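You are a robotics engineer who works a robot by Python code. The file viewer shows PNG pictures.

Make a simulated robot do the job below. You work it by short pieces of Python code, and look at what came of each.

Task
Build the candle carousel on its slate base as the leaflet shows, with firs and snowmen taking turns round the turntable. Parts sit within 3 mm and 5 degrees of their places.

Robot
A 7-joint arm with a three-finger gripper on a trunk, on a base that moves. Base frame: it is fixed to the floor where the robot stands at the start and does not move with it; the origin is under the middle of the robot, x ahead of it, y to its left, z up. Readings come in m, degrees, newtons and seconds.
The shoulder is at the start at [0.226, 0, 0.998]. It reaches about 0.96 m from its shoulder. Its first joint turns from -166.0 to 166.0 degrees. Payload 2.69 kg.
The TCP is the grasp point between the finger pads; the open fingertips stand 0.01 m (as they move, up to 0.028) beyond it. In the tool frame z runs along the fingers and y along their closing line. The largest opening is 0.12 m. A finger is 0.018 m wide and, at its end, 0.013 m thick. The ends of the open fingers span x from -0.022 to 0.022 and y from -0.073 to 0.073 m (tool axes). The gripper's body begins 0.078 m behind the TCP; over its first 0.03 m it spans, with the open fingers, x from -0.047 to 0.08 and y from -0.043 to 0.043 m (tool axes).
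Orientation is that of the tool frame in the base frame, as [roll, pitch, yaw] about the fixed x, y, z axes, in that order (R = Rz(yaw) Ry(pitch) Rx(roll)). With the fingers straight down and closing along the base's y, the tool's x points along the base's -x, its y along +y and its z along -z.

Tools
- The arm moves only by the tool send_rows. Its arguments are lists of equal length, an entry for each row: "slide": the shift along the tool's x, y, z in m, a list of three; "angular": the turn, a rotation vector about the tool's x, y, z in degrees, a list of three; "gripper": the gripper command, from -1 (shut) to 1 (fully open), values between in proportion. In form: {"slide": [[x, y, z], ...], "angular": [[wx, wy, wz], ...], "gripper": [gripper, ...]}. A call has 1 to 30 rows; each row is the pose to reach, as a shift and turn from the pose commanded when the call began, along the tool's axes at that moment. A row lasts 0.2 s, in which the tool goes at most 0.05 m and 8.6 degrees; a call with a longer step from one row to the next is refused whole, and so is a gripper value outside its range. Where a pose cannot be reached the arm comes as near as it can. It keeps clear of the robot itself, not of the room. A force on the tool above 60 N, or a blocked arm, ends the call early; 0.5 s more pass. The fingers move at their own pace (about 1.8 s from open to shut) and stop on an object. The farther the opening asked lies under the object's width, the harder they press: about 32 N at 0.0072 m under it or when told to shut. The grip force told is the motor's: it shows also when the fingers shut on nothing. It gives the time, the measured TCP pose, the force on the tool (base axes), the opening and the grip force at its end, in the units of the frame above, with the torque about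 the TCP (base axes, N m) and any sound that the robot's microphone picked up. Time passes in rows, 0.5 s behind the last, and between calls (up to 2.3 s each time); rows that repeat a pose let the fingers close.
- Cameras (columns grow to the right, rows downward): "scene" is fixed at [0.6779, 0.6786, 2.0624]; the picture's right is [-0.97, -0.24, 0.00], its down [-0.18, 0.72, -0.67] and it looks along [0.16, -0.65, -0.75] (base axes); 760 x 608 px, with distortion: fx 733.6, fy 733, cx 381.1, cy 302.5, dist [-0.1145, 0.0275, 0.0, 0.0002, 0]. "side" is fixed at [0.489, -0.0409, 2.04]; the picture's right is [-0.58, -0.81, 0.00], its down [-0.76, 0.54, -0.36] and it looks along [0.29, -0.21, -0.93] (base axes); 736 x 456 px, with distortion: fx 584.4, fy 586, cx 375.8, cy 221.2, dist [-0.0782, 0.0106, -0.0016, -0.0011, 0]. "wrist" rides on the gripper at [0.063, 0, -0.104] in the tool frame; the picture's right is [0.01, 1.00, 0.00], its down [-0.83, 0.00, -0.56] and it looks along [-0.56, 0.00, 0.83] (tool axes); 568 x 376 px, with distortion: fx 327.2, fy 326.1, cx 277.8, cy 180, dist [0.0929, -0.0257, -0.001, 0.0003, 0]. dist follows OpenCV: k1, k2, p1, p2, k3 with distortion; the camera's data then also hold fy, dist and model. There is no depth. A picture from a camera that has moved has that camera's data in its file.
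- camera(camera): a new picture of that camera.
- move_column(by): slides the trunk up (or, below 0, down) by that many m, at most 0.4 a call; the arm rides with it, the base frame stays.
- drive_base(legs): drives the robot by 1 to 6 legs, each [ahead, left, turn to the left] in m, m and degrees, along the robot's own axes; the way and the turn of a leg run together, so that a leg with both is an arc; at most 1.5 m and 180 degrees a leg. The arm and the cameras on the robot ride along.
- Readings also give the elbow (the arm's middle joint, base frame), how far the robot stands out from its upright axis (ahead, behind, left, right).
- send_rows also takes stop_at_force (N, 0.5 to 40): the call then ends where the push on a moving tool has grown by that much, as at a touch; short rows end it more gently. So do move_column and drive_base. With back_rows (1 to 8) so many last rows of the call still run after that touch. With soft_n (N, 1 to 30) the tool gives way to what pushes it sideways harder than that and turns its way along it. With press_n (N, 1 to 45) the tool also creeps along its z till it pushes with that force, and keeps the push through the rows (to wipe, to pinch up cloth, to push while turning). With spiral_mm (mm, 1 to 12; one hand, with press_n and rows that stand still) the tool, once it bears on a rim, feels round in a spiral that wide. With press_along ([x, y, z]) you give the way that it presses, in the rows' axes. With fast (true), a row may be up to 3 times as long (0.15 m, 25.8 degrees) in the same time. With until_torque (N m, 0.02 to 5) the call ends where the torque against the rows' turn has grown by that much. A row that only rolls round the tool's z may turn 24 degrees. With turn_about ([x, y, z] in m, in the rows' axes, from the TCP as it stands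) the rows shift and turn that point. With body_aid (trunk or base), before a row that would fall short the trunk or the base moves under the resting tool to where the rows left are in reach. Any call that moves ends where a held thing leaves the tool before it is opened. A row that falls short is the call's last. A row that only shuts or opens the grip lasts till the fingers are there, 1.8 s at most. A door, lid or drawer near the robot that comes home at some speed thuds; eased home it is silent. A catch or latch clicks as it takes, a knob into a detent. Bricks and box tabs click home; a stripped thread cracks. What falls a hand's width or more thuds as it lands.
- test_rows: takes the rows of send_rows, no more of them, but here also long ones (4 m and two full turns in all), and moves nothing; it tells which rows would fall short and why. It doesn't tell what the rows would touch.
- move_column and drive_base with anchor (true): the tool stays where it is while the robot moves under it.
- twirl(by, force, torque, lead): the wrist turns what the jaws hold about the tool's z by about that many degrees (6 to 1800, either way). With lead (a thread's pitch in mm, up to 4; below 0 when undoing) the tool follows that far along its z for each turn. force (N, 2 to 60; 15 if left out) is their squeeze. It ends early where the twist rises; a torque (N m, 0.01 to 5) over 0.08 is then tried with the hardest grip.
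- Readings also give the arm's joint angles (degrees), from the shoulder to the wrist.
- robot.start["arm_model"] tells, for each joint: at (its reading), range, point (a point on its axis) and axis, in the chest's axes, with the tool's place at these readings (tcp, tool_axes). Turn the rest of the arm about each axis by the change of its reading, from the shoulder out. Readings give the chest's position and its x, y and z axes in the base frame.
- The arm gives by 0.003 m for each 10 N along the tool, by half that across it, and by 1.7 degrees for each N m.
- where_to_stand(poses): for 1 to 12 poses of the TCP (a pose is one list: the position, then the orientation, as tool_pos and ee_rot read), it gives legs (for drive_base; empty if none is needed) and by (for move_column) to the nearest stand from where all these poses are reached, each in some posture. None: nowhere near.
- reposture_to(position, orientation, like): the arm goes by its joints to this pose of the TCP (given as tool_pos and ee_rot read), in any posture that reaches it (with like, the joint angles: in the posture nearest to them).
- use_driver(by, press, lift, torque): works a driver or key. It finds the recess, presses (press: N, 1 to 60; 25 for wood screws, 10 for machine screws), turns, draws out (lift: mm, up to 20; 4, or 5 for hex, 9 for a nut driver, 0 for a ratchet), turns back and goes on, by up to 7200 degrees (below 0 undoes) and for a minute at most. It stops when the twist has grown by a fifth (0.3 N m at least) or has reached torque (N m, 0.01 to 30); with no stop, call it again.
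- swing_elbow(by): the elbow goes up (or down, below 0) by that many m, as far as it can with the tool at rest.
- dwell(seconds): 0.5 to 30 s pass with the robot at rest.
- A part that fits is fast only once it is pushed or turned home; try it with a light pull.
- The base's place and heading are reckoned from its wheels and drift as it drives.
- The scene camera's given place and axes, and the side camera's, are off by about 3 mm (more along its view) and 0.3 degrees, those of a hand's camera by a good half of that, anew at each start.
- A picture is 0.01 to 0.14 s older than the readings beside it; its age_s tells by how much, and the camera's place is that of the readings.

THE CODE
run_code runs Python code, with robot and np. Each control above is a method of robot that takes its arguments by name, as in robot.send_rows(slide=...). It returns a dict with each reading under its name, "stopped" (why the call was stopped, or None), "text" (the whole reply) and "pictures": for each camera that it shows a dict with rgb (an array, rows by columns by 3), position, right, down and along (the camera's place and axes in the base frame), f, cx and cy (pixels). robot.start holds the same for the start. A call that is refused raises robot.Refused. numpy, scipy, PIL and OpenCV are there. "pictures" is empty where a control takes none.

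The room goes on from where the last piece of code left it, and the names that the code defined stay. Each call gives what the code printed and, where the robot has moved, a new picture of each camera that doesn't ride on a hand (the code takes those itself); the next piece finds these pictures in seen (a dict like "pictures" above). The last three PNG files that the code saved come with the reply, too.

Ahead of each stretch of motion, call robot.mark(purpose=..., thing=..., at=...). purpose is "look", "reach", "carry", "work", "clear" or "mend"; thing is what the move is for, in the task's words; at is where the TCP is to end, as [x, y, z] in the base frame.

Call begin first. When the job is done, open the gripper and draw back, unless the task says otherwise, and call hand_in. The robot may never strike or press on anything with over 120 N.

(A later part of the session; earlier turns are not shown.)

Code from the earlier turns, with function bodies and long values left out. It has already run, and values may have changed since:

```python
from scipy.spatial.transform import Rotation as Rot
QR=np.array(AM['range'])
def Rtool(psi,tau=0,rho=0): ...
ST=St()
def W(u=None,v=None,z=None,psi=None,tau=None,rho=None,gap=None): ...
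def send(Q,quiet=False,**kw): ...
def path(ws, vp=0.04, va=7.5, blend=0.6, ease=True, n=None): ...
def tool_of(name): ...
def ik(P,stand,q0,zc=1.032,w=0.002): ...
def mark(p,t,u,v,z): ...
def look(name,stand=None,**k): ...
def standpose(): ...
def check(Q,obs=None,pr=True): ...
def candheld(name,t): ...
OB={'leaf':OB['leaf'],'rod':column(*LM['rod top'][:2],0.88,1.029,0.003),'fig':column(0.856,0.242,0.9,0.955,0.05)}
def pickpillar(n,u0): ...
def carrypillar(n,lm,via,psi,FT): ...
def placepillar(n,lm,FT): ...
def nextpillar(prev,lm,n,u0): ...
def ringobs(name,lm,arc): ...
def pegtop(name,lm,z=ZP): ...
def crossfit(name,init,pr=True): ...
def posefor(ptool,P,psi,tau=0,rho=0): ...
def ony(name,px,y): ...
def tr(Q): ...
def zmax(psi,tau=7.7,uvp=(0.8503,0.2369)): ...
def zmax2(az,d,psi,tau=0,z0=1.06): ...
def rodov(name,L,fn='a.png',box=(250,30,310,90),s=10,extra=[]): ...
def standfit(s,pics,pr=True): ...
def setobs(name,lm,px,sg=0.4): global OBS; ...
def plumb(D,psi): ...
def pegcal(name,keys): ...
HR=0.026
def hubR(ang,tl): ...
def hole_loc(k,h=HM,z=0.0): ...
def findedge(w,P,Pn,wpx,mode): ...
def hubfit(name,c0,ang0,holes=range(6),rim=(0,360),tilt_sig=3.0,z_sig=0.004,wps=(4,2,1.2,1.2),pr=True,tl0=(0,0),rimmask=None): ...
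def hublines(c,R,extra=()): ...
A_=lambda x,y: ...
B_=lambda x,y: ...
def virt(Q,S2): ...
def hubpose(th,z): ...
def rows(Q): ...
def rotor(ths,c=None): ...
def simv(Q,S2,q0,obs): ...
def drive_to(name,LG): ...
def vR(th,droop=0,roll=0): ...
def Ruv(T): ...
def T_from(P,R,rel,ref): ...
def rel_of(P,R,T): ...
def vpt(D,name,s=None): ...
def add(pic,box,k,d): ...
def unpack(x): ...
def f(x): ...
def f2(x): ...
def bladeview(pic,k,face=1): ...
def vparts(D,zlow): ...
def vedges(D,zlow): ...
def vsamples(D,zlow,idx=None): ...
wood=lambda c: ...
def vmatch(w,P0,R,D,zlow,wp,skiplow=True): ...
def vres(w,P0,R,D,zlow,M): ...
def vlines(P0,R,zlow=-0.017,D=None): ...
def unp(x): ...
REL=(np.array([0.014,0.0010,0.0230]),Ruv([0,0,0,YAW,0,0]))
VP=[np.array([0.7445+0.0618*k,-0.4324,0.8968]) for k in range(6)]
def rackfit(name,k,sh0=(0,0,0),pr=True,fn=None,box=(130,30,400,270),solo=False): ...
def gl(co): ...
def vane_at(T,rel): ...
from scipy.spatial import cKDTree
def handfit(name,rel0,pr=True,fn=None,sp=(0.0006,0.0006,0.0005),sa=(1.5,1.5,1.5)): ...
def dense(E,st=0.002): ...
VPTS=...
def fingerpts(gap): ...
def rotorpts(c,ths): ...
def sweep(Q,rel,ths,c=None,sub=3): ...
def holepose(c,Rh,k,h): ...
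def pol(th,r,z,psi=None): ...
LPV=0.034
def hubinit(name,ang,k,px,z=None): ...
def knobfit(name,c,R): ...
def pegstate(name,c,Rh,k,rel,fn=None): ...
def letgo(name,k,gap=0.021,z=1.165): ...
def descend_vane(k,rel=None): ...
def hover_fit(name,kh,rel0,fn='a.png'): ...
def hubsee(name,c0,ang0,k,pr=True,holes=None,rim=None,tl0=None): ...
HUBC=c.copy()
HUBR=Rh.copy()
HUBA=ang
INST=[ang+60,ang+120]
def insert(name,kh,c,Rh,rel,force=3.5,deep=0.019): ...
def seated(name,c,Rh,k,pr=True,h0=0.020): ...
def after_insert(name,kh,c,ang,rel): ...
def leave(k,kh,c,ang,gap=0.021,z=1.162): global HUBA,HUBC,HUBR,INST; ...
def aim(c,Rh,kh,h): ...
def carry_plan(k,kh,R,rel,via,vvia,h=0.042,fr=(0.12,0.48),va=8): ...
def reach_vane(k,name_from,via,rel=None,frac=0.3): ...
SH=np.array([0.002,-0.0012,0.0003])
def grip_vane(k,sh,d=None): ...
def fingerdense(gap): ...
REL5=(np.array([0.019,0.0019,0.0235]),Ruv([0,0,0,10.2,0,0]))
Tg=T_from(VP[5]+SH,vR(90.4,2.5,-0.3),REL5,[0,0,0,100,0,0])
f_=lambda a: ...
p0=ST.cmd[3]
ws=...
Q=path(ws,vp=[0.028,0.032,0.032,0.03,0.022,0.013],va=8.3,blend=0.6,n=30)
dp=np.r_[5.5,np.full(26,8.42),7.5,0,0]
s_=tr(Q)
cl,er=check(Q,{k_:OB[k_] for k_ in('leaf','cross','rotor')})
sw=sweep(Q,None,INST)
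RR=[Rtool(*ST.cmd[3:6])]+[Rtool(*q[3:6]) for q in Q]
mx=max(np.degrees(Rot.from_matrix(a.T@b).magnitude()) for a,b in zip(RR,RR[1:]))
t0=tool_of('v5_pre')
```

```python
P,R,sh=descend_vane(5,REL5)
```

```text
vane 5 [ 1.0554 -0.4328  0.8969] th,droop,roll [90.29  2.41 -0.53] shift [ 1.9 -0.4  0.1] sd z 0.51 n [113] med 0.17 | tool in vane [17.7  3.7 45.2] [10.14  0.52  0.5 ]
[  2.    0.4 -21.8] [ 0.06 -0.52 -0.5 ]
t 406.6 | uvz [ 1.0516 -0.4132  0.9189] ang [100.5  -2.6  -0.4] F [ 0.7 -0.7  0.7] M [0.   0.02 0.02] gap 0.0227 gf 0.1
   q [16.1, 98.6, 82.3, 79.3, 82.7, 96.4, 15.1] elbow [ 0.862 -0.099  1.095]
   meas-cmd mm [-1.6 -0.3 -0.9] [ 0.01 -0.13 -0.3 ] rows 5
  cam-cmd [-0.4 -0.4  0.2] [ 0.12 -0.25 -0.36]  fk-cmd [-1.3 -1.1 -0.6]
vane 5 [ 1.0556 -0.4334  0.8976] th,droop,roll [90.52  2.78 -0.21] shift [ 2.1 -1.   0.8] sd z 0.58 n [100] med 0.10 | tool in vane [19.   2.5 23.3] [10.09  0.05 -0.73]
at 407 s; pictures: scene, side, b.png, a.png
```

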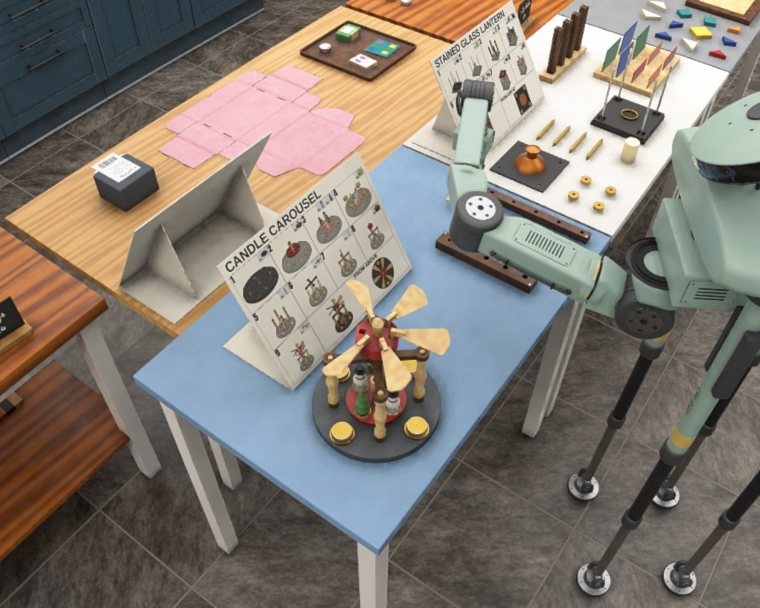

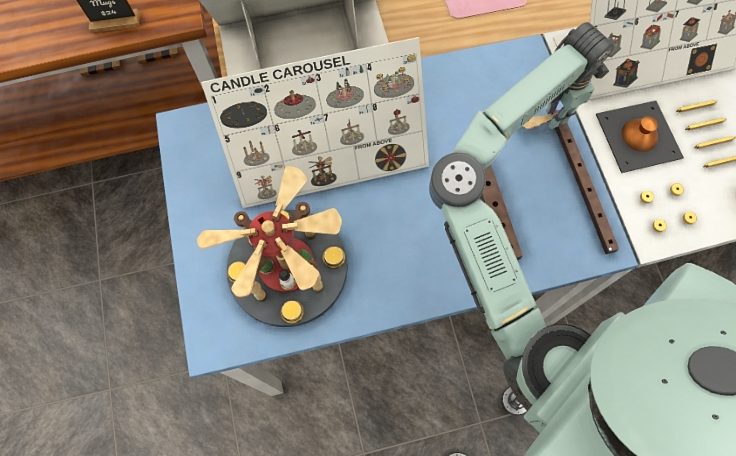

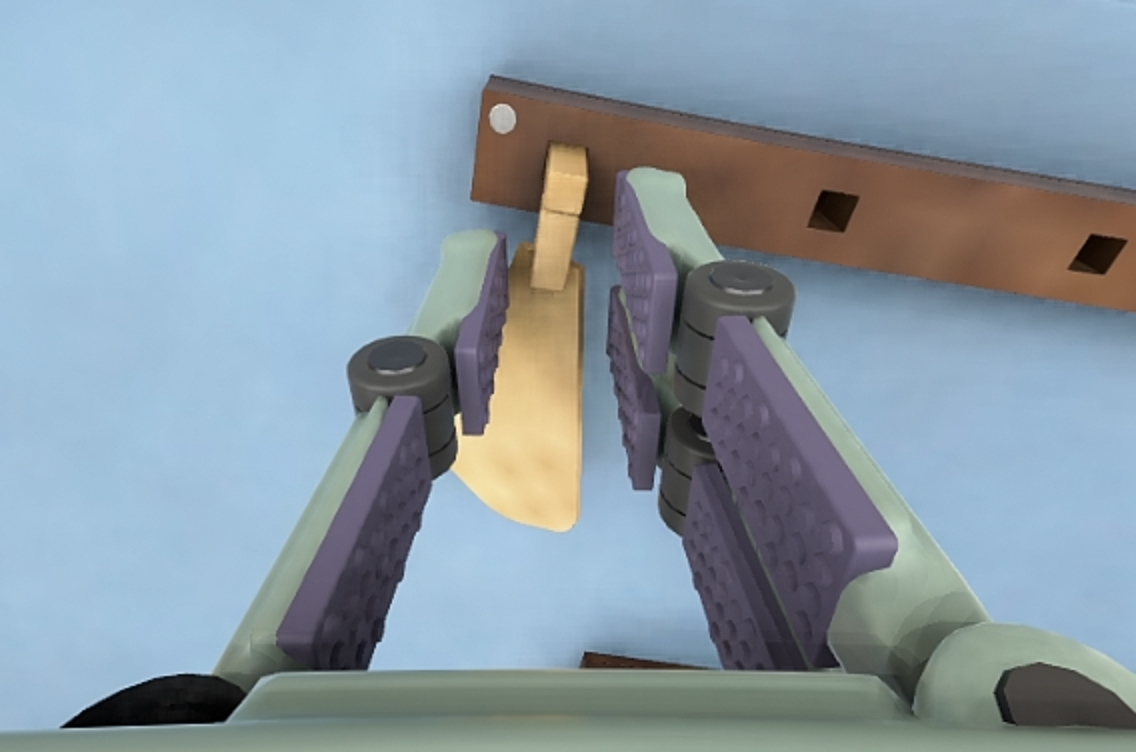

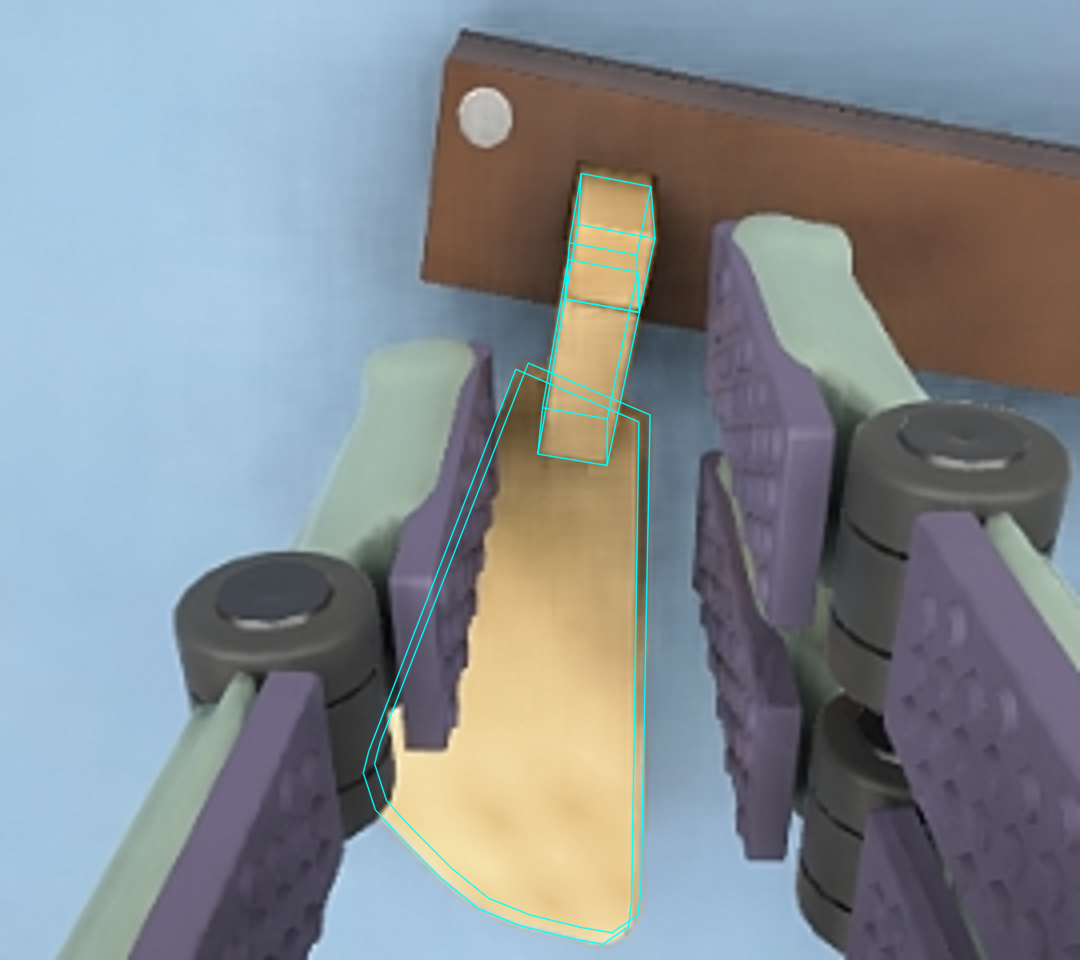

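```python
P,R,RELg=grip_vane(5,sh,d=[0.0005,0,-0.0002])
```

```text
t 407.9 | uvz [ 1.0516 -0.4141  0.9192] ang [100.5  -2.6  -0.4] F [0.1 0.  0.5] M [-0.03  0.02 -0.01] gap 0.0126 gf 17.6
   q [16.2, 98.6, 82.3, 79.1, 82.7, 96.3, 15.2] elbow [ 0.862 -0.098  1.094]
   >> mean force: [0.09, -0.21, 0.09]
   meas-cmd mm [-1.7 -0.8 -0.5] [-0.11  0.12  0.05] rows 3
  cam-cmd [-0.1 -0.7  0.4] [-0.11 -0.03 -0.03]  fk-cmd [-0.6 -1.4 -0.4]
vane 5 [ 1.0554 -0.4336  0.8976] th,droop,roll [90.42  2.4   0.49] shift [ 1.9 -1.2  0.8] sd z 0.49 n [100] med 0.19 | tool in vane [18.7  2.3 23.3] [10.08 -0.48 -1.38]
at 408 s; pictures: scene, side, b.png, c.png
```

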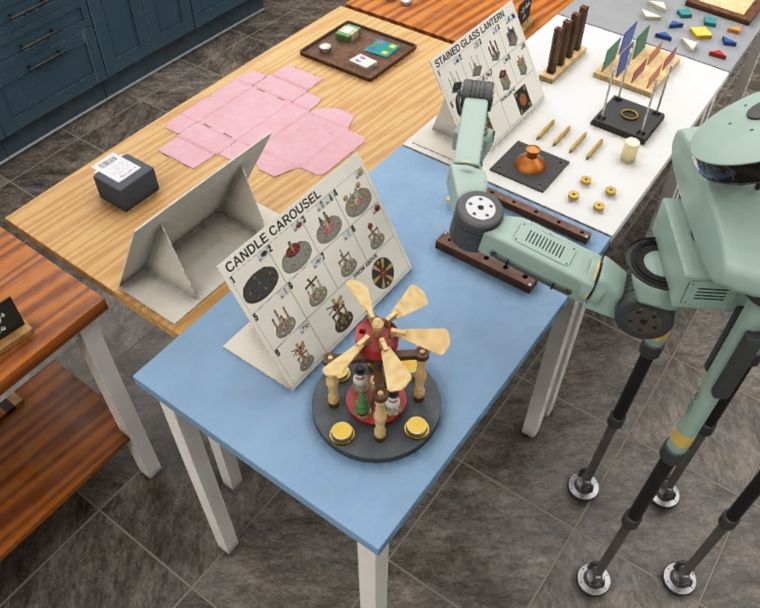

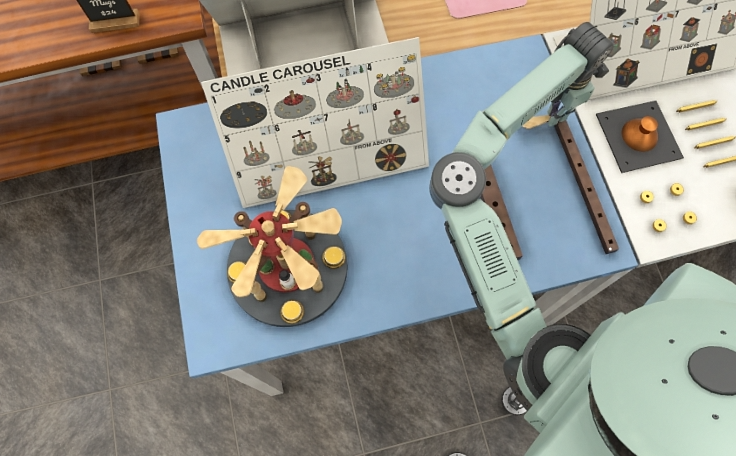

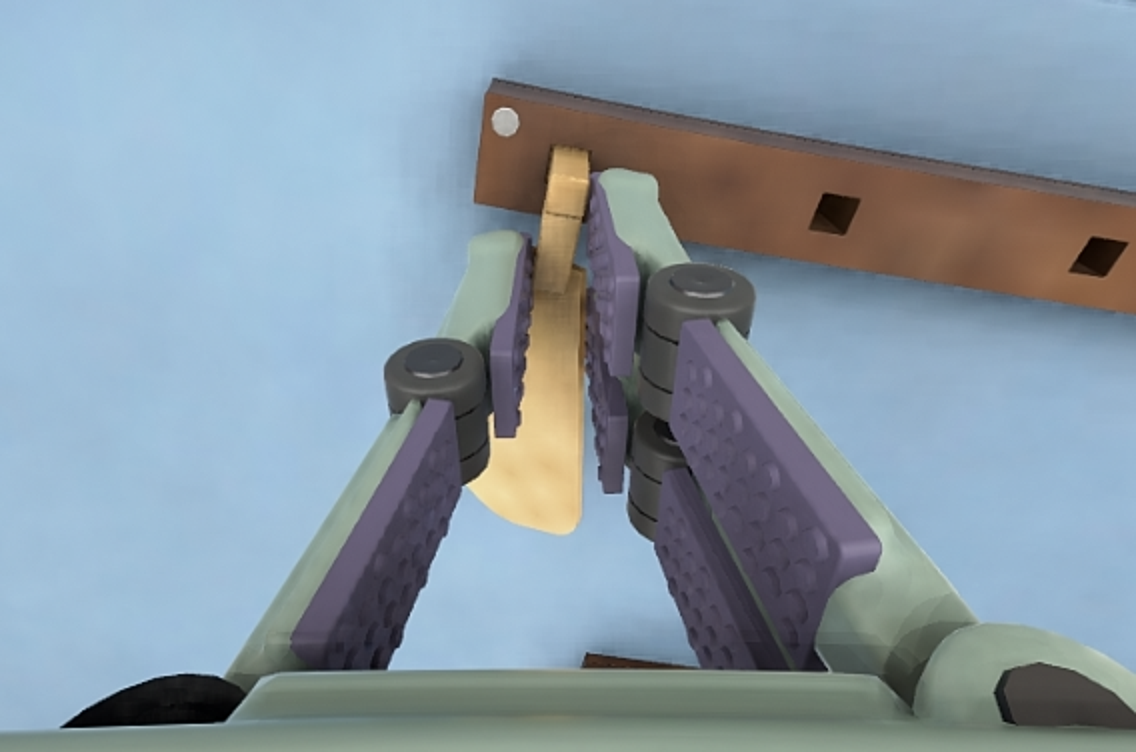

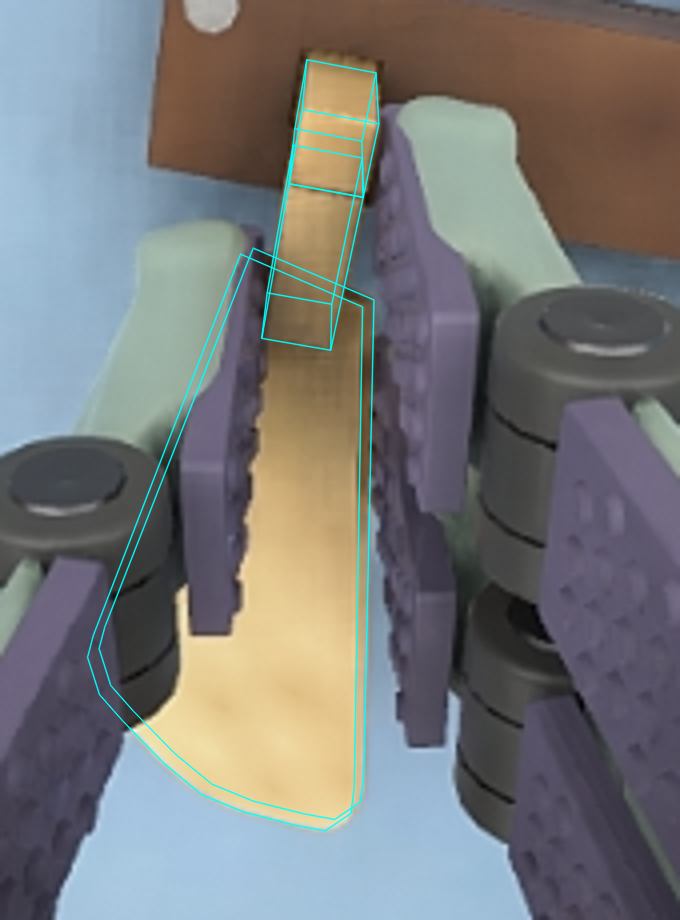

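```python
ST.cmd=tool_of('v5_grip'); th=HUBA
Th=T_from(*aim(HUBC,HUBR,0,0.044),RELg,[0,0,0,th+10,0,0]); print(Th.round(4),LPV,HR)
up=ST.cmd[:3]+R[:,2]*0.026; f_=lambda a:ST.cmd[3]+(Th[3]-ST.cmd[3])*a
ws=[W(*up),W(1.04,-0.385,1.03,f_(0.05)),W(1.015,-0.22,1.14,f_(0.3),0,0),W(1.0,0.10,1.16,f_(0.8),0,0),W(0.995,0.205,1.16,f_(0.95),*Th[4:]),W(0.945,0.25,1.16,*Th[3:]),W(*Th[:2],Th[2]+0.008,*Th[3:]),W(*Th[:3])]
Q=path(ws,vp=[0.010,0.036,0.046,0.046,0.04,0.03,0.02,0.007],va=8,blend=0.55)
print(len(Q)); print(Q.round(3))
s_=tr(Q); print(s_); OB['rotor']=rotor(INST); cl,er=check(Q,{k_:OB[k_] for k_ in('leaf','cross','rotor')}); sw=sweep(Q,RELg,INST); print(sw)
# carried vane against the leaflet plane
nl=np.array([0.265,0,-0.15]); nl/=np.linalg.norm(nl)
dl=[]
for q in Q:
    P_,R_=vane_at(q[:6],RELg); X=P_+VPTS@R_.T; m=(X[:,1]>-0.15)
    dl.append(-(((X[m]-[1.011,0,0.86])@nl).max()) if m.any() else 9)
print(np.round(dl,3))
```

```text
[ 0.8952  0.2611  1.1511 34.972  -1.4094 -0.9149] 0.034 0.026
27
[[  1.053  -0.414   0.925 100.513  -2.753  -0.484   0.007]
 [  1.053  -0.413   0.934 100.509  -2.753  -0.484   0.007]
 [  1.053  -0.412   0.947 100.341  -2.753  -0.484   0.007]
 [  1.049  -0.404   0.972  99.476  -2.753  -0.484   0.007]
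 [  1.044  -0.393   1.005  98.162  -2.739  -0.481   0.007]
 [  1.039  -0.373   1.035  96.061  -2.528  -0.444   0.007]
 [  1.033  -0.339   1.061  92.678  -1.986  -0.349   0.007]
 [  1.027  -0.302   1.085  89.006  -1.37   -0.241   0.007]
 [  1.022  -0.265   1.11   85.325  -0.754  -0.133   0.007]
 [  1.017  -0.227   1.132  81.529  -0.216  -0.038   0.007]
 [  1.013  -0.185   1.142  77.244  -0.013  -0.002   0.007]
 [  1.011  -0.14    1.145  72.682  -0.     -0.      0.007]
 [  1.009  -0.095   1.148  68.101   0.      0.      0.007]
 [  1.007  -0.051   1.151  63.52    0.      0.      0.007]
 [  1.005  -0.006   1.153  58.939   0.      0.      0.007]
 [  1.003   0.039   1.156  54.359  -0.001  -0.      0.007]
 [  1.001   0.083   1.159  49.857  -0.046  -0.03    0.007]
 [  0.999   0.124   1.16   45.817  -0.349  -0.227   0.007]
 [  0.997   0.163   1.16   42.147  -0.849  -0.551   0.007]
 [  0.991   0.199   1.16   38.916  -1.274  -0.827   0.007]
 [  0.974   0.223   1.16   36.943  -1.403  -0.911   0.007]
 [  0.953   0.242   1.16   35.616  -1.409  -0.915   0.007]
 [  0.933   0.252   1.16   35.024  -1.409  -0.915   0.007]
 [  0.914   0.257   1.159  34.972  -1.409  -0.915   0.007]
 [  0.899   0.26    1.158  34.972  -1.409  -0.915   0.007]
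 [  0.896   0.261   1.154  34.972  -1.409  -0.915   0.007]
 [  0.895   0.261   1.151  34.972  -1.409  -0.915   0.007]]
every row is in reach
check: rows 27 clear (np.float64(0.084), 'elb', 'rotor') at [ 1.007 -0.051  1.151 63.52 ] err 0.0019 q end [-46. 124.  87.  51.  63. 113. 165.] margin [118.   0.  51.  33.  82.   0.   4.] elbow end [0.603 0.122 1.236] zmin 1.096
{14: (154, 142), 15: (115, 115), 16: (81, 92), 17: (56, 58), 18: (34, 26), 19: (24, 9), 20: (25, 8), 21: (31, 15), 22: (37, 21), 23: (31, 17), 24: (21, 15), 25: (17, 11), 26: (15, 9)}
[9.    9.    9.    9.    9.    9.    9.    9.    9.    9.    0.078 0.077 0.077 0.077 0.077 0.077 0.078 0.078 0.079 0.082 0.096 0.115 0.132 0.148 0.16  0.161
 0.161]
at 408 s; pictures: scene, side
```

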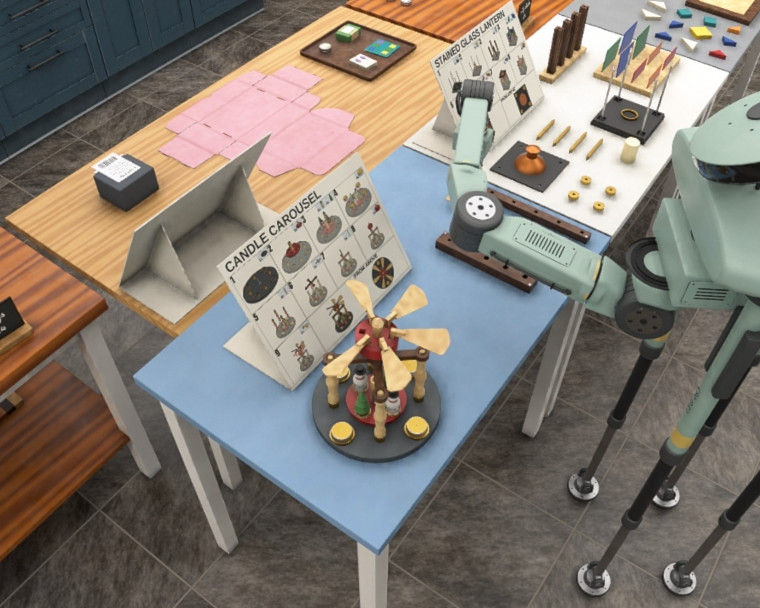

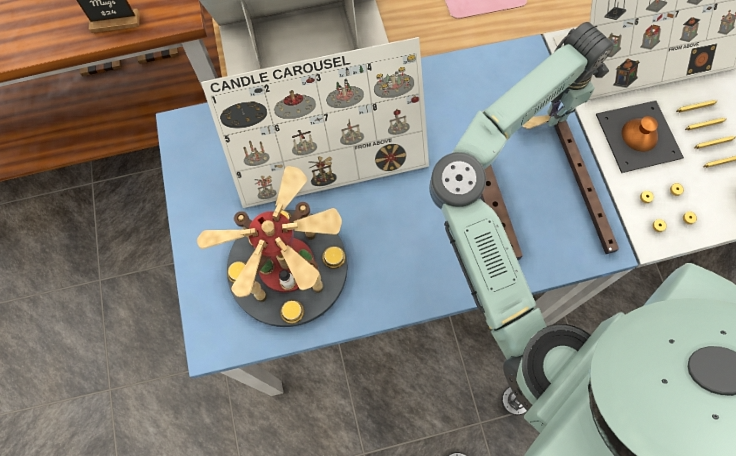

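```python
ST.cmd=tool_of('v5_grip')
ws=[W(*up),W(1.042,-0.385,1.03,f_(0.05)),W(1.025,-0.22,1.14,f_(0.3),0,0),W(1.016,0.10,1.156,f_(0.78),0,0),W(1.008,0.225,1.156,f_(0.93),*Th[4:]),W(0.945,0.265,1.159,*Th[3:]),W(*Th[:2],Th[2]+0.008,*Th[3:]),W(*Th[:3])]
Q=path(ws,vp=[0.010,0.036,0.046,0.046,0.04,0.03,0.02,0.007],va=8,blend=0.55)
print(len(Q))
s_=tr(Q); print(s_); cl,er=check(Q,{k_:OB[k_] for k_ in('leaf','cross','rotor')}); sw=sweep(Q,RELg,INST); print(sw)
q=np.array(ST.r['joint angles'],float); st=standpose()
Tb=T_from(*aim(HUBC,HUBR,0,LPV-0.0205),RELg,Th)
Qx=np.r_[Q,[np.r_[(Th+Tb)/2,0.007],np.r_[Tb,0.007]]]
for P_ in Qx:
    q,e,pts=ik(P_[:6],st,q,zc=ST.r['chest position'][2]); print(P_[:4].round(3),q.round(0),'%.4f'%e)
print(robot.test_rows(**rows(Qx[-30:]))['text'][:600]); print(QR)
dl=[]
for q_ in Q:
    P_,R_=vane_at(q_[:6],RELg); X=P_+VPTS@R_.T; m=(X[:,1]>-0.15)
    dl.append(-(((X[m]-[1.011,0,0.86])@nl).max()) if m.any() else 9)
print(np.round(dl,3))
```

```text
28
would fall short: row 21, 22, 23 (row 21: joint 2, 6 at its end (1 is at the shoulder); short by 0.017 m and 2.0 degrees; another posture of the arm reaches the last pose; with body_aid the robot looks for a place from which the rows are in reach)
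check: rows 28 clear (np.float64(0.084), 'elb', 'rotor') at [ 1.019 -0.012  1.15  60.439] err 0.0035 q end [-46. 124.  87.  51.  62. 113. 165.] margin [118.   0.  30.  16.  82.   0.   0.] elbow end [0.603 0.121 1.236] zmin 1.096
{15: (127, 127), 16: (94, 105), 17: (68, 73), 18: (44, 43), 19: (30, 28), 20: (30, 26), 21: (38, 29), 22: (45, 34), 23: (46, 26), 24: (33, 17), 25: (21, 15), 26: (17, 11), 27: (15, 9)}
[  1.053  -0.414   0.925 100.513] [17. 99. 82. 78. 82. 97. 16.] 0.0000
[  1.053  -0.413   0.934 100.51 ] [ 17. 100.  82.  77.  82.  97.  16.] 0.0000
[  1.053  -0.412   0.947 100.354] [ 17. 101.  81.  77.  81.  98.  17.] 0.0000
[ 1.05  -0.404  0.971 99.522] [ 16. 102.  79.  76.  80. 100.  18.] 0.0000
[ 1.046 -0.393  1.003 98.233] [ 15. 105.  77.  76.  78. 103.  20.] 0.0000
[ 1.041 -0.374  1.033 96.221] [ 13. 107.  75.  75.  76. 106.  23.] 0.0000
[ 1.038 -0.341  1.059 92.915] [ 10. 108.  72.  76.  75. 109.  28.] 0.0000
[ 1.034 -0.305  1.083 89.275] [  6. 110.  70.  76.  74. 112.  34.] 0.0000
[ 1.03  -0.268  1.108 85.624] [  3. 111.  68.  75.  73. 115.  41.] 0.0000
[ 1.026 -0.231  1.13  81.902] [ -2. 116.  69.  74.  69. 115.  49.] 0.0000
[ 1.024 -0.189  1.141 77.82 ] [ -7. 117.  70.  74.  67. 115.  58.] 0.0000
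[ 1.023 -0.145  1.144 73.491] [-12. 118.  70.  73.  66. 115.  67.] 0.0000
[ 1.022 -0.101  1.146 69.14 ] [-17. 118.  71.  72.  66. 115.  77.] 0.0000
[ 1.02  -0.057  1.148 64.789] [-21. 119.  72.  71.  66. 115.  88.] 0.0000
[ 1.019 -0.012  1.15  60.439] [-24. 120.  73.  67.  67. 115.  98.] 0.0000
[ 1.018  0.032  1.153 56.088] [-26. 120.  75.  63.  67. 115. 110.] 0.0000
[ 1.017  0.076  1.155 51.807] [-27. 121.  78.  58.  68. 115. 122.] 0.0000
[ 1.015  0.117  1.156 48.087] [-27. 122.  82.  51.  68. 115. 133.] 0.0000
[ 1.012  0.156  1.156 44.973] [-25. 122.  88.  42.  67. 115. 144.] 0.0000
[ 1.009  0.194  1.156 41.973] [-20. 124. 101.  29.  63. 115. 159.] 0.0001
[ 1.     0.225  1.156 39.357] [-16. 124. 117.  18.  53. 115. 170.] 0.0035
[ 0.978  0.244  1.157 37.416] [-22. 124. 109.  23.  58. 115. 172.] 0.0033
[ 0.955  0.258  1.158 35.79 ] [-28. 124. 101.  30.  62. 115. 172.] 0.0026
[ 0.933  0.263  1.159 35.042] [-34. 124.  95.  37.  63. 115. 171.] 0.0014
[ 0.914  0.263  1.159 34.973] [-40. 124.  90.  43.  64. 115. 168.] 0.0000
[ 0.899  0.261  1.157 34.972] [-44. 124.  88.  49.  63. 114. 166.] 0.0000
[ 0.896  0.261  1.154 34.972] [-46. 124.  87.  51.  63. 114. 166.] 0.0000
[ 0.895  0.261  1.151 34.972] [-46. 124.  87.  51.  62. 113. 165.] 0.0000
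[ 0.895  0.261  1.136 34.972] [-48. 123.  87.  55.  62. 111. 164.] 0.0000
[ 0.895  0.261  1.121 34.972] [-49. 122.  87.  58.  62. 110. 163.] 0.0000
would fall short: row 21, 22, 23 (row 21: joint 2, 6 at its end (1 is at the shoulder); short by 0.017 m and 2.0 degrees; another posture of the arm reaches the last pose; with body_aid the robot looks for a place from which the rows are in reach)
[[-164.  164.]
 [ -66.  124.]
 [-147.  147.]
 [   2.  147.]
 [-164.  164.]
 [-115.  115.]
 [-172.  172.]]
[9.    9.    9.    9.    9.    9.    9.    9.    9.    9.    0.068 0.067 0.066 0.065 0.064 0.064 0.063 0.064 0.064 0.066 0.073 0.092 0.113 0.131 0.148 0.16
 0.161 0.161]
at 408 s; pictures: scene, side
```

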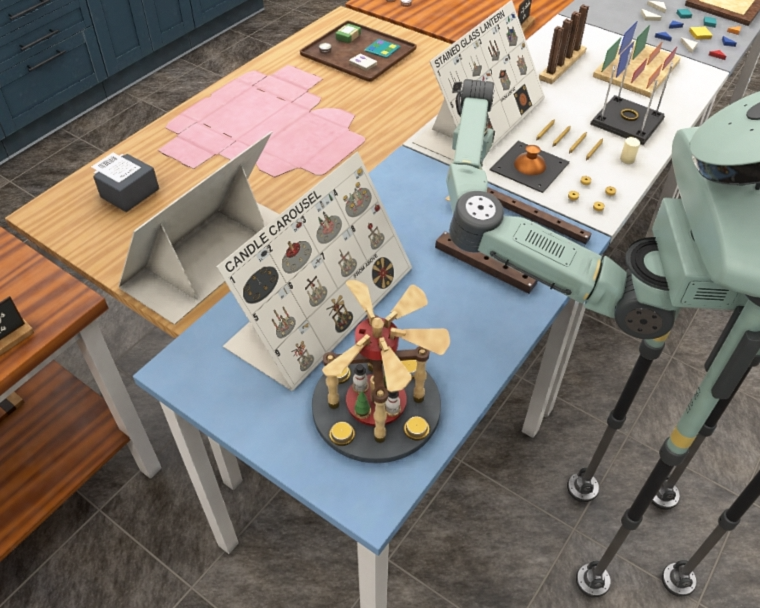

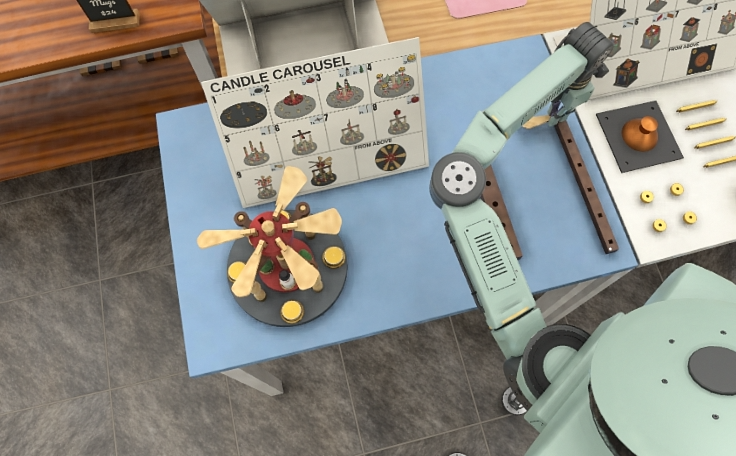

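```python
ST.cmd=tool_of('v5_grip')
ws=[W(*up),W(1.04,-0.385,1.03,f_(0.05)),W(1.005,-0.22,1.14,f_(0.3),2,0),W(0.945,0.08,1.182,f_(0.8),9,0),W(0.912,0.225,1.184,f_(0.97),9,0),W(Th[0]+0.002,Th[1]-0.001,1.171,Th[3],3,Th[5]),W(*Th[:2],Th[2]+0.007,*Th[3:]),W(*Th[:3])]
Q=path(ws,vp=[0.010,0.036,0.046,0.046,0.036,0.018,0.008,0.006],va=4.5,blend=0.55)
print(len(Q))
s_=tr(Q); print(s_); cl,er=check(Q,{k_:OB[k_] for k_ in('leaf','cross','rotor')}); sw=sweep(Q,RELg,INST); print(sw)
q=np.array(ST.r['joint angles'],float); st=standpose()
for P_ in Q:
    q,e,pts=ik(P_[:6],st,q,zc=ST.r['chest position'][2]); print(P_[:6].round(3),q.round(0),'%.4f'%e)
dl=[]
for q_ in Q:
    P_,R_=vane_at(q_[:6],RELg); X=P_+VPTS@R_.T; m=(X[:,1]>-0.15)
    dl.append(-(((X[m]-[1.011,0,0.86])@nl).max()) if m.any() else 9)
print(np.round(dl,3))
```

```text
28
every row is in reach
check: rows 28 clear (np.float64(0.089), 'elb', 'rotor') at [ 1.014 -0.264  1.11  85.254] err 0.0000 q end [-46. 122.  84.  51.  65. 115. 165.] margin [116.   1.  63.  49.  82.   0.   7.] elbow end [0.605 0.126 1.229] zmin 1.096
{14: (164, 150), 15: (134, 123), 16: (103, 100), 17: (78, 79), 18: (62, 51), 19: (52, 36), 20: (49, 24), 21: (45, 18), 22: (34, 16), 23: (29, 17), 24: (25, 15), 25: (19, 12), 26: (16, 11), 27: (15, 9)}
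[  1.053  -0.414   0.925 100.513  -2.753  -0.484] [17. 99. 82. 78. 82. 97. 16.] 0.0000
[  1.053  -0.413   0.934 100.509  -2.753  -0.484] [ 17. 100.  82.  77.  82.  97.  16.] 0.0000
[  1.053  -0.412   0.947 100.335  -2.753  -0.484] [ 17. 101.  81.  77.  81.  98.  17.] 0.0000
[ 1.049 -0.404  0.973 99.455 -2.753 -0.484] [ 16. 103.  79.  77.  80. 101.  18.] 0.0000
[ 1.044 -0.392  1.005 98.128 -2.726 -0.481] [ 15. 105.  77.  76.  78. 103.  20.] 0.0000
[ 1.038 -0.372  1.036 95.99  -2.348 -0.443] [ 13. 107.  75.  76.  76. 106.  23.] 0.0000
[ 1.03  -0.338  1.061 92.59  -1.404 -0.347] [  9. 109.  72.  77.  74. 109.  27.] 0.0000
[ 1.022 -0.301  1.086 88.926 -0.342 -0.238] [  5. 110.  69.  78.  73. 113.  33.] 0.0000
[ 1.014 -0.264  1.11  85.254  0.722 -0.13 ] [  1. 113.  68.  79.  71. 115.  39.] 0.0000
[ 1.007 -0.227  1.132 81.497  1.767 -0.037] [ -5. 117.  69.  79.  67. 115.  47.] 0.0000
[ 0.999 -0.188  1.144 77.387  2.734 -0.002] [-10. 119.  69.  80.  65. 115.  55.] 0.0000
[ 0.991 -0.149  1.15  73.085  3.659 -0.   ] [-16. 120.  68.  81.  64. 115.  64.] 0.0000
[ 0.983 -0.109  1.155 68.77   4.581  0.   ] [-22. 121.  67.  82.  65. 115.  72.] 0.0000
[ 0.975 -0.07   1.161 64.454  5.502  0.   ] [-27. 121.  66.  83.  65. 115.  81.] 0.0000
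[ 0.967 -0.03   1.167 60.139  6.424  0.   ] [-32. 121.  65.  83.  66. 115.  90.] 0.0000
[ 0.959  0.009  1.172 55.825  7.346  0.   ] [-36. 121.  64.  82.  68. 115. 100.] 0.0000
[ 0.951  0.049  1.178 51.543  8.249  0.   ] [-40. 120.  64.  81.  70. 115. 109.] 0.0000
[ 0.943  0.086  1.181 47.765  8.874  0.   ] [-43. 119.  63.  79.  71. 115. 118.] 0.0000
[ 0.936  0.121  1.183 44.898  8.997  0.   ] [-45. 119.  63.  76.  73. 115. 126.] 0.0000
[ 0.928  0.156  1.183 42.248  9.    -0.   ] [-47. 118.  63.  73.  75. 115. 134.] 0.0000
[ 0.92   0.19   1.183 39.618  8.979 -0.003] [-48. 118.  64.  69.  76. 115. 143.] 0.0000
[ 0.912  0.221  1.183 37.351  8.42  -0.088] [-48. 118.  65.  64.  77. 115. 150.] 0.0000
[ 0.906  0.24   1.178 36.1    6.365 -0.401] [-48. 119.  69.  60.  75. 115. 156.] 0.0000
[ 0.9    0.254  1.172 35.314  3.756 -0.756] [-48. 120.  74.  55.  72. 115. 161.] 0.0000
[ 0.897  0.26   1.165 34.996  1.148 -0.904] [-46. 122.  80.  52.  68. 115. 164.] 0.0000
[ 0.895  0.261  1.158 34.972 -0.87  -0.915] [-46. 123.  84.  51.  66. 115. 165.] 0.0000
[ 0.895  0.261  1.153 34.972 -1.357 -0.915] [-46. 122.  84.  51.  66. 115. 165.] 0.0000
[ 0.895  0.261  1.151 34.972 -1.409 -0.915] [-46. 122.  84.  51.  65. 115. 165.] 0.0000
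[9.    9.    9.    9.    9.    9.    9.    9.    9.    9.    0.093 0.099 0.106 0.113 0.119 0.126 0.134 0.14  0.146 0.152 0.158 0.164 0.166 0.168 0.167 0.164
 0.162 0.161]
at 408 s; pictures: scene, side
```

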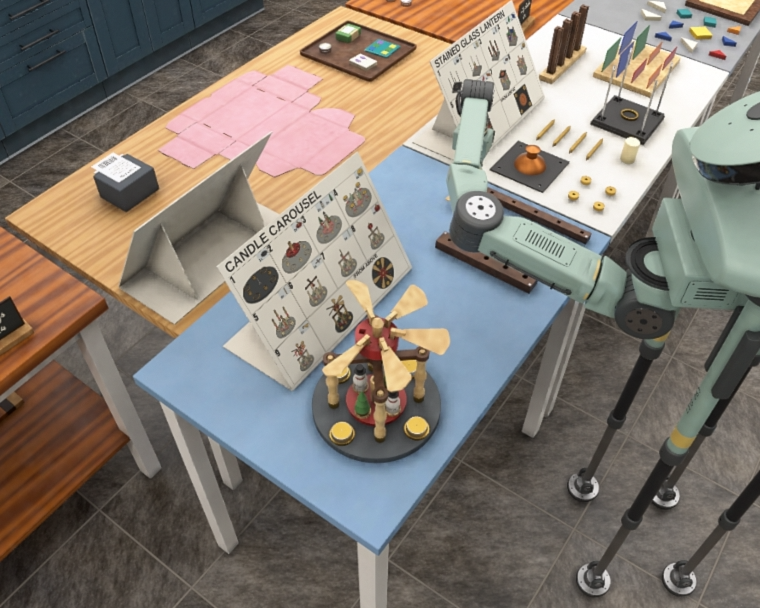

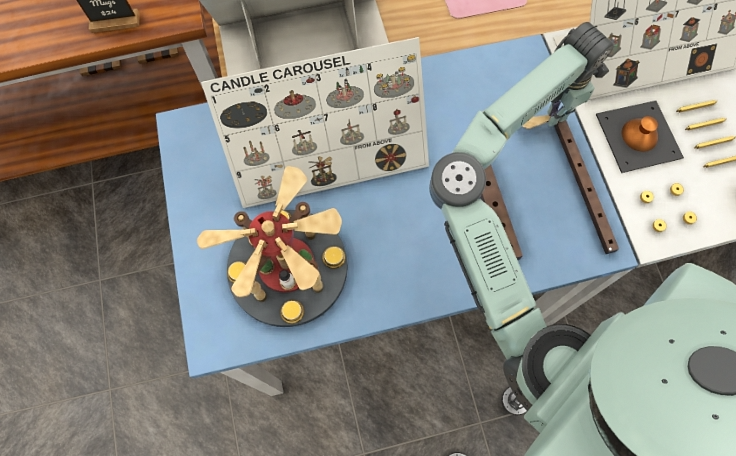

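```python
mark('carry','vane',Th[0],Th[1],Th[2]-0.025); send(Q)
look('v5_hov',fn='b.png'); c,Rh,ang,RELh,tip=hover_fit('v5_hov',0,RELg)
print('with grip rel:'); tipg=pegstate('v5_hov',c,Rh,0,RELg,'c.png')
```

```text
t 414.1 | uvz [0.8952 0.2612 1.1513] ang [34.8 -1.7 -0.7] F [-0.7  0.4 -0.9] M [-0.03 -0.    0.01] gap 0.0126 gf 17.9
   q [-46.3, 122.0, 83.4, 51.7, 65.8, 115.4, 164.6] elbow [0.608 0.126 1.231]
   meas-cmd mm [0.1 0.1 0.2] [-0.16 -0.29  0.21] rows 28
  cam-cmd [-0.   0.5  0.9] [-0.13 -0.35  0.2 ]  fk-cmd [-1.5 -0.4 -0.1]
hub c [0.8545 0.2395 1.0827] ang 24.73 lean u,v [-0.9  -0.67] med px 0.18 n [28, 31, 35] sd [0.05 0.06 0.25] [0.11 0.11 0.11]
in hand: moved [-0.  -0.1  0.4] [0.1  0.16 0.25] n 102 med 0.20 | tool in vane [18.7  2.4 22.9] [ 9.83 -0.34 -1.51]
peg tip in hole frame [ 0.3  1.1 12.2] turn [0.25 2.56 0.14]
with grip rel:
peg tip in hole frame [ 0.3  1.2 12. ] turn [0.2  2.48 0.01]
at 414 s; pictures: scene, side, b.png, a.png, c.png
```

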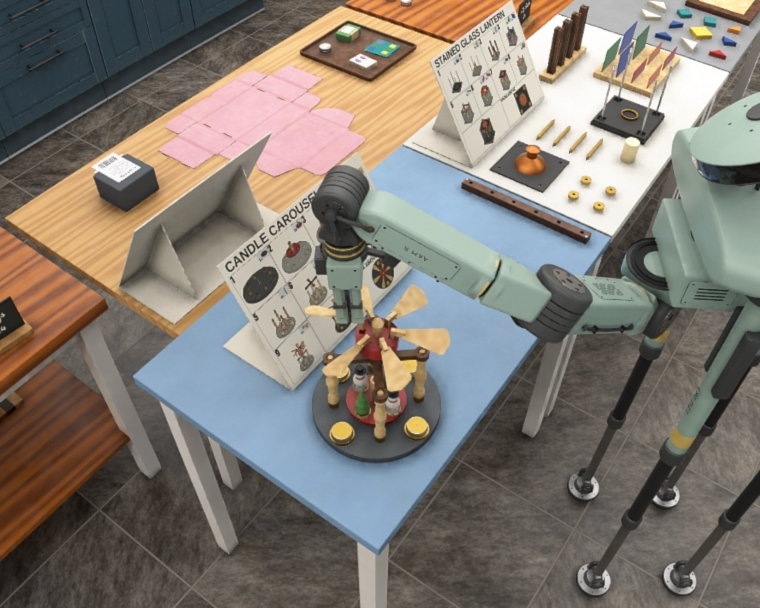

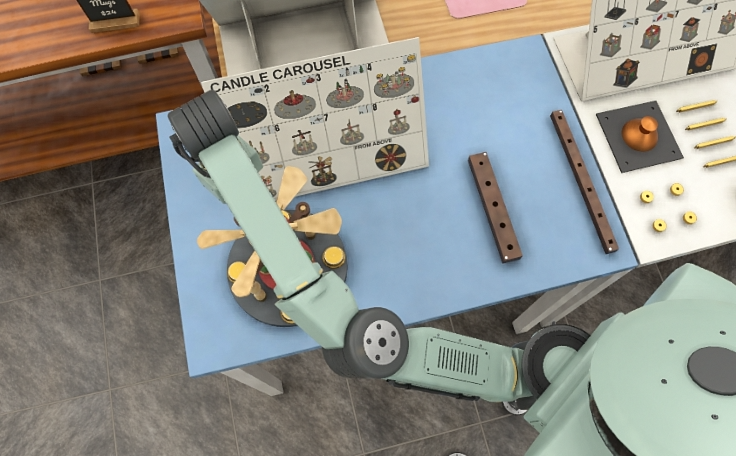

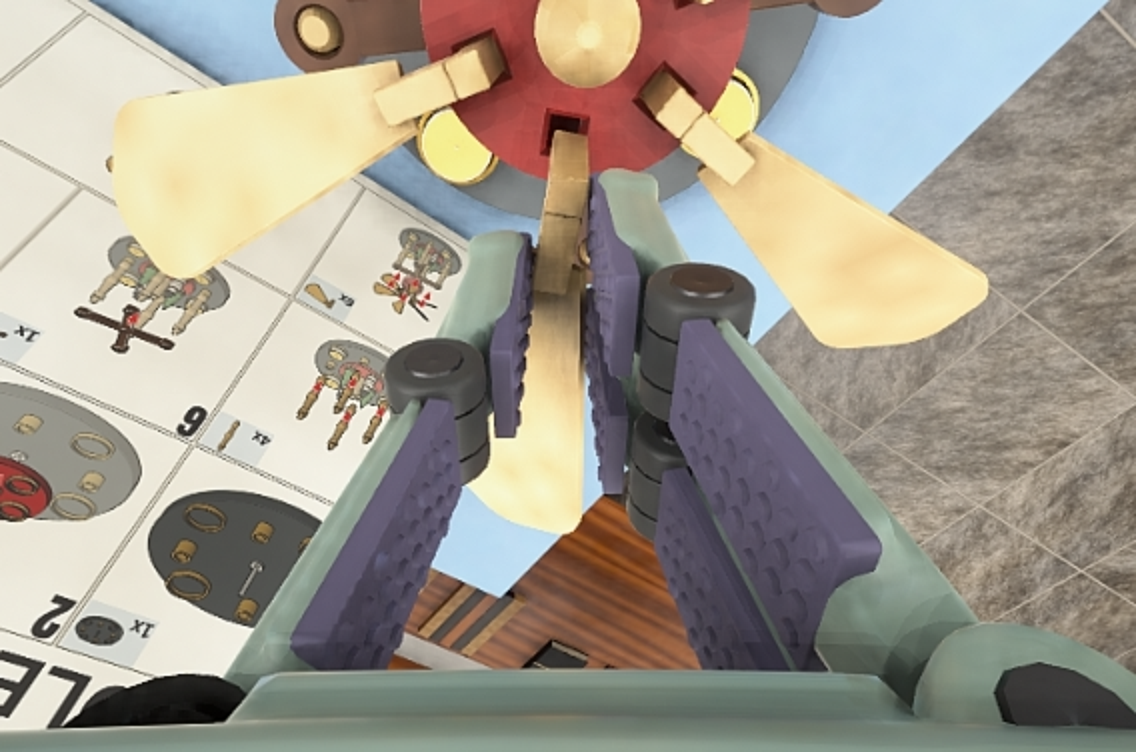

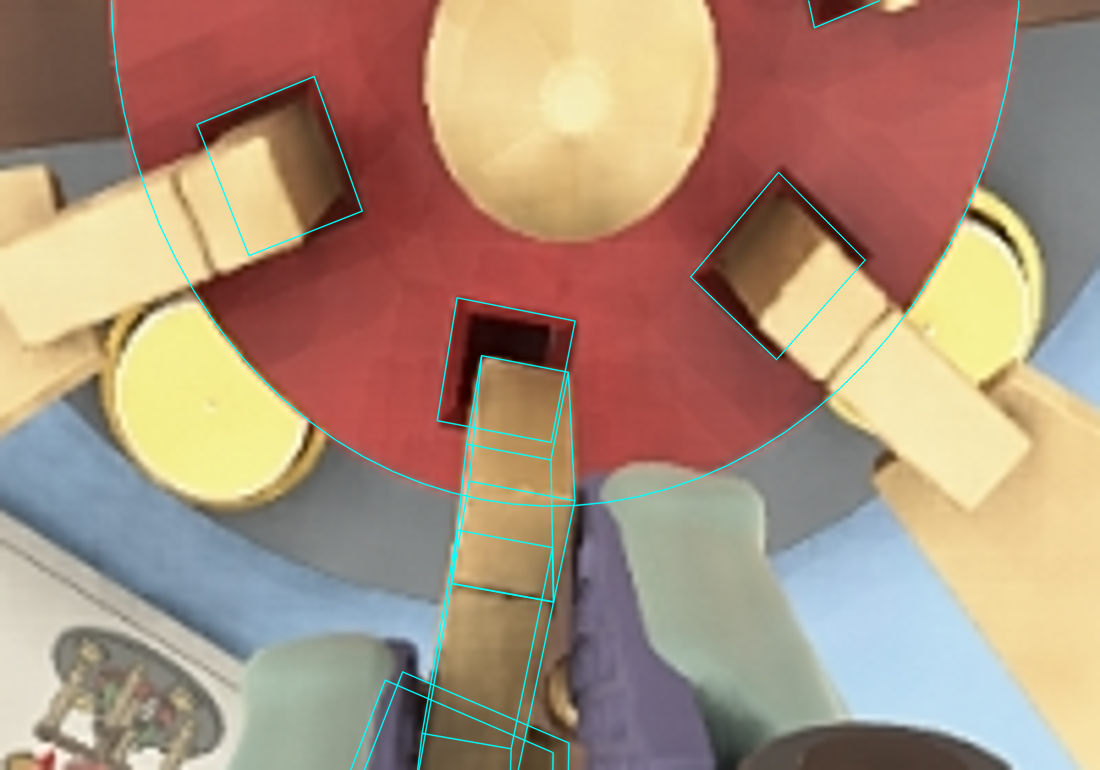

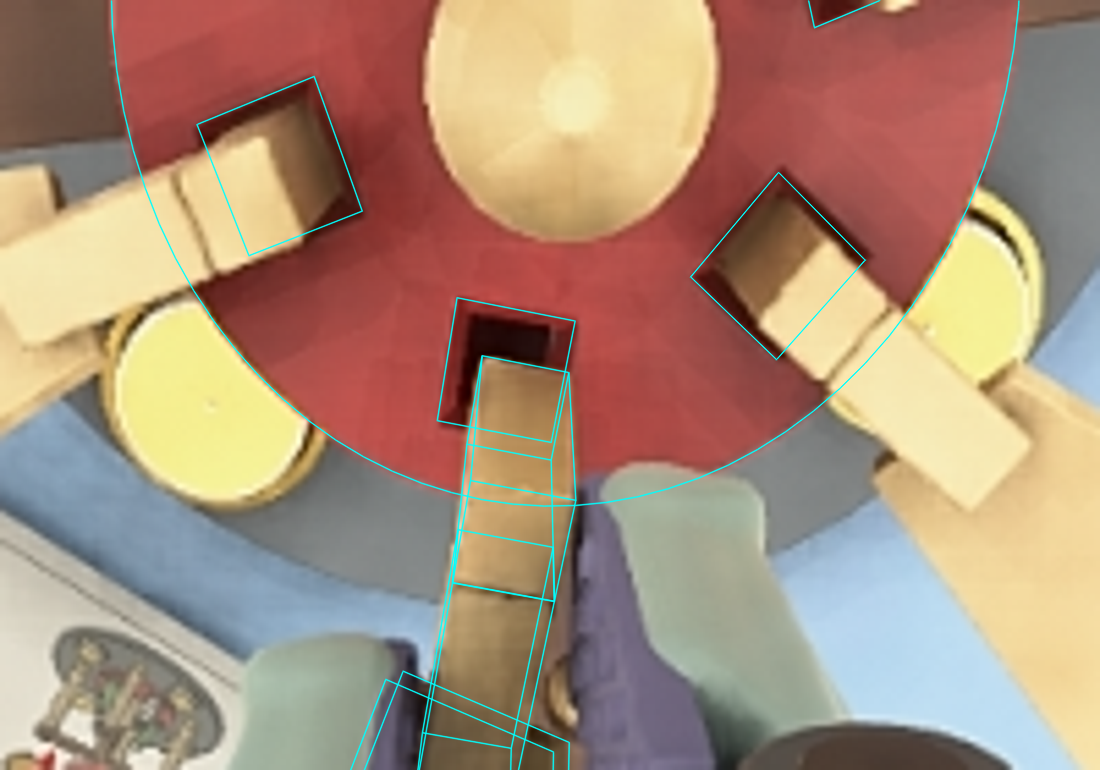

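```python
t=tool_of('v5_hov'); ST.cmd=t.copy()
Tb=T_from(*aim(c,Rh,0,LPV-0.015),RELh,t); print(Tb.round(4))
tree=cKDTree(np.concatenate([ (lambda Pg,Rg:Pg+VPTS[VPTS[:,2]>-0.019]@(Rg@vR(0,3,0)).T)(*holepose(c,Rh,j,0.0193)) for j in (1,5)]))
for g in (0.0126,0.0165,0.018): print(g,tree.query(Tb[:3]+fingerpts(g)@Ruv(Tb).T)[0].min().round(4))
dmin=tree.query(Tb[:3]+fingerpts(0.0126)@Ruv(Tb).T)[0].min()
if dmin>0.003:
    r=insert('v5_hov',0,c,Rh,RELh,force=3.5,deep=0.0205)
    c2,Rh2,ang2,tip=after_insert('v5_in',0,c,ang,RELh)
```

```text
[ 0.8949  0.2606  1.1249 34.6875 -1.3726 -1.1573]
0.0126 0.0057
0.0165 0.0046
0.018 0.0041
t 417.5 | uvz [0.8954 0.2589 1.1241] ang [34.9 -1.4 -1.2] F [ 0.3 -0.1  0.9] M [0.01 0.04 0.03] gap 0.0126 gf 17.8
   q [-49.4, 119.9, 82.6, 58.0, 65.5, 111.9, 161.9] elbow [0.592 0.137 1.217]
   >> stopped in row 15: the force on the tool changed by as much 
   meas-cmd mm [ 0.5 -1.7 -0. ] [ 0.22 -0.03 -0.04] rows 16
  cam-cmd [1.5 0.1 0.8] [0.12 0.07 0.06]  fk-cmd [-0.1 -0.4 -0.4]
hub c [0.8568 0.2398 1.0832] ang 24.35 lean u,v [1.46 0.4 ] med px 0.16 n [27, 31, 37] sd [0.04 0.05 0.16] [0.09 0.09 0.1 ]
in hand: moved [-0.3 -0.1  0.8] [0.12 0.5  0.05] n 84 med 0.21 | tool in vane [18.8  2.4 22.3] [ 9.91  0.06 -1.65]
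peg tip in hole frame [ -0.5   0.4 -14.4] turn [-0.06 -0.56  0.5 ]
seated 0 top over disc 18.7±0.3 shift [-0. -0.] roll,droop,yaw [-1.2 -0.8  0.4] ± [0.3 0.2 0.1] n 62 med 0.18
at 418 s; pictures: scene, side, b.png, a.png
```

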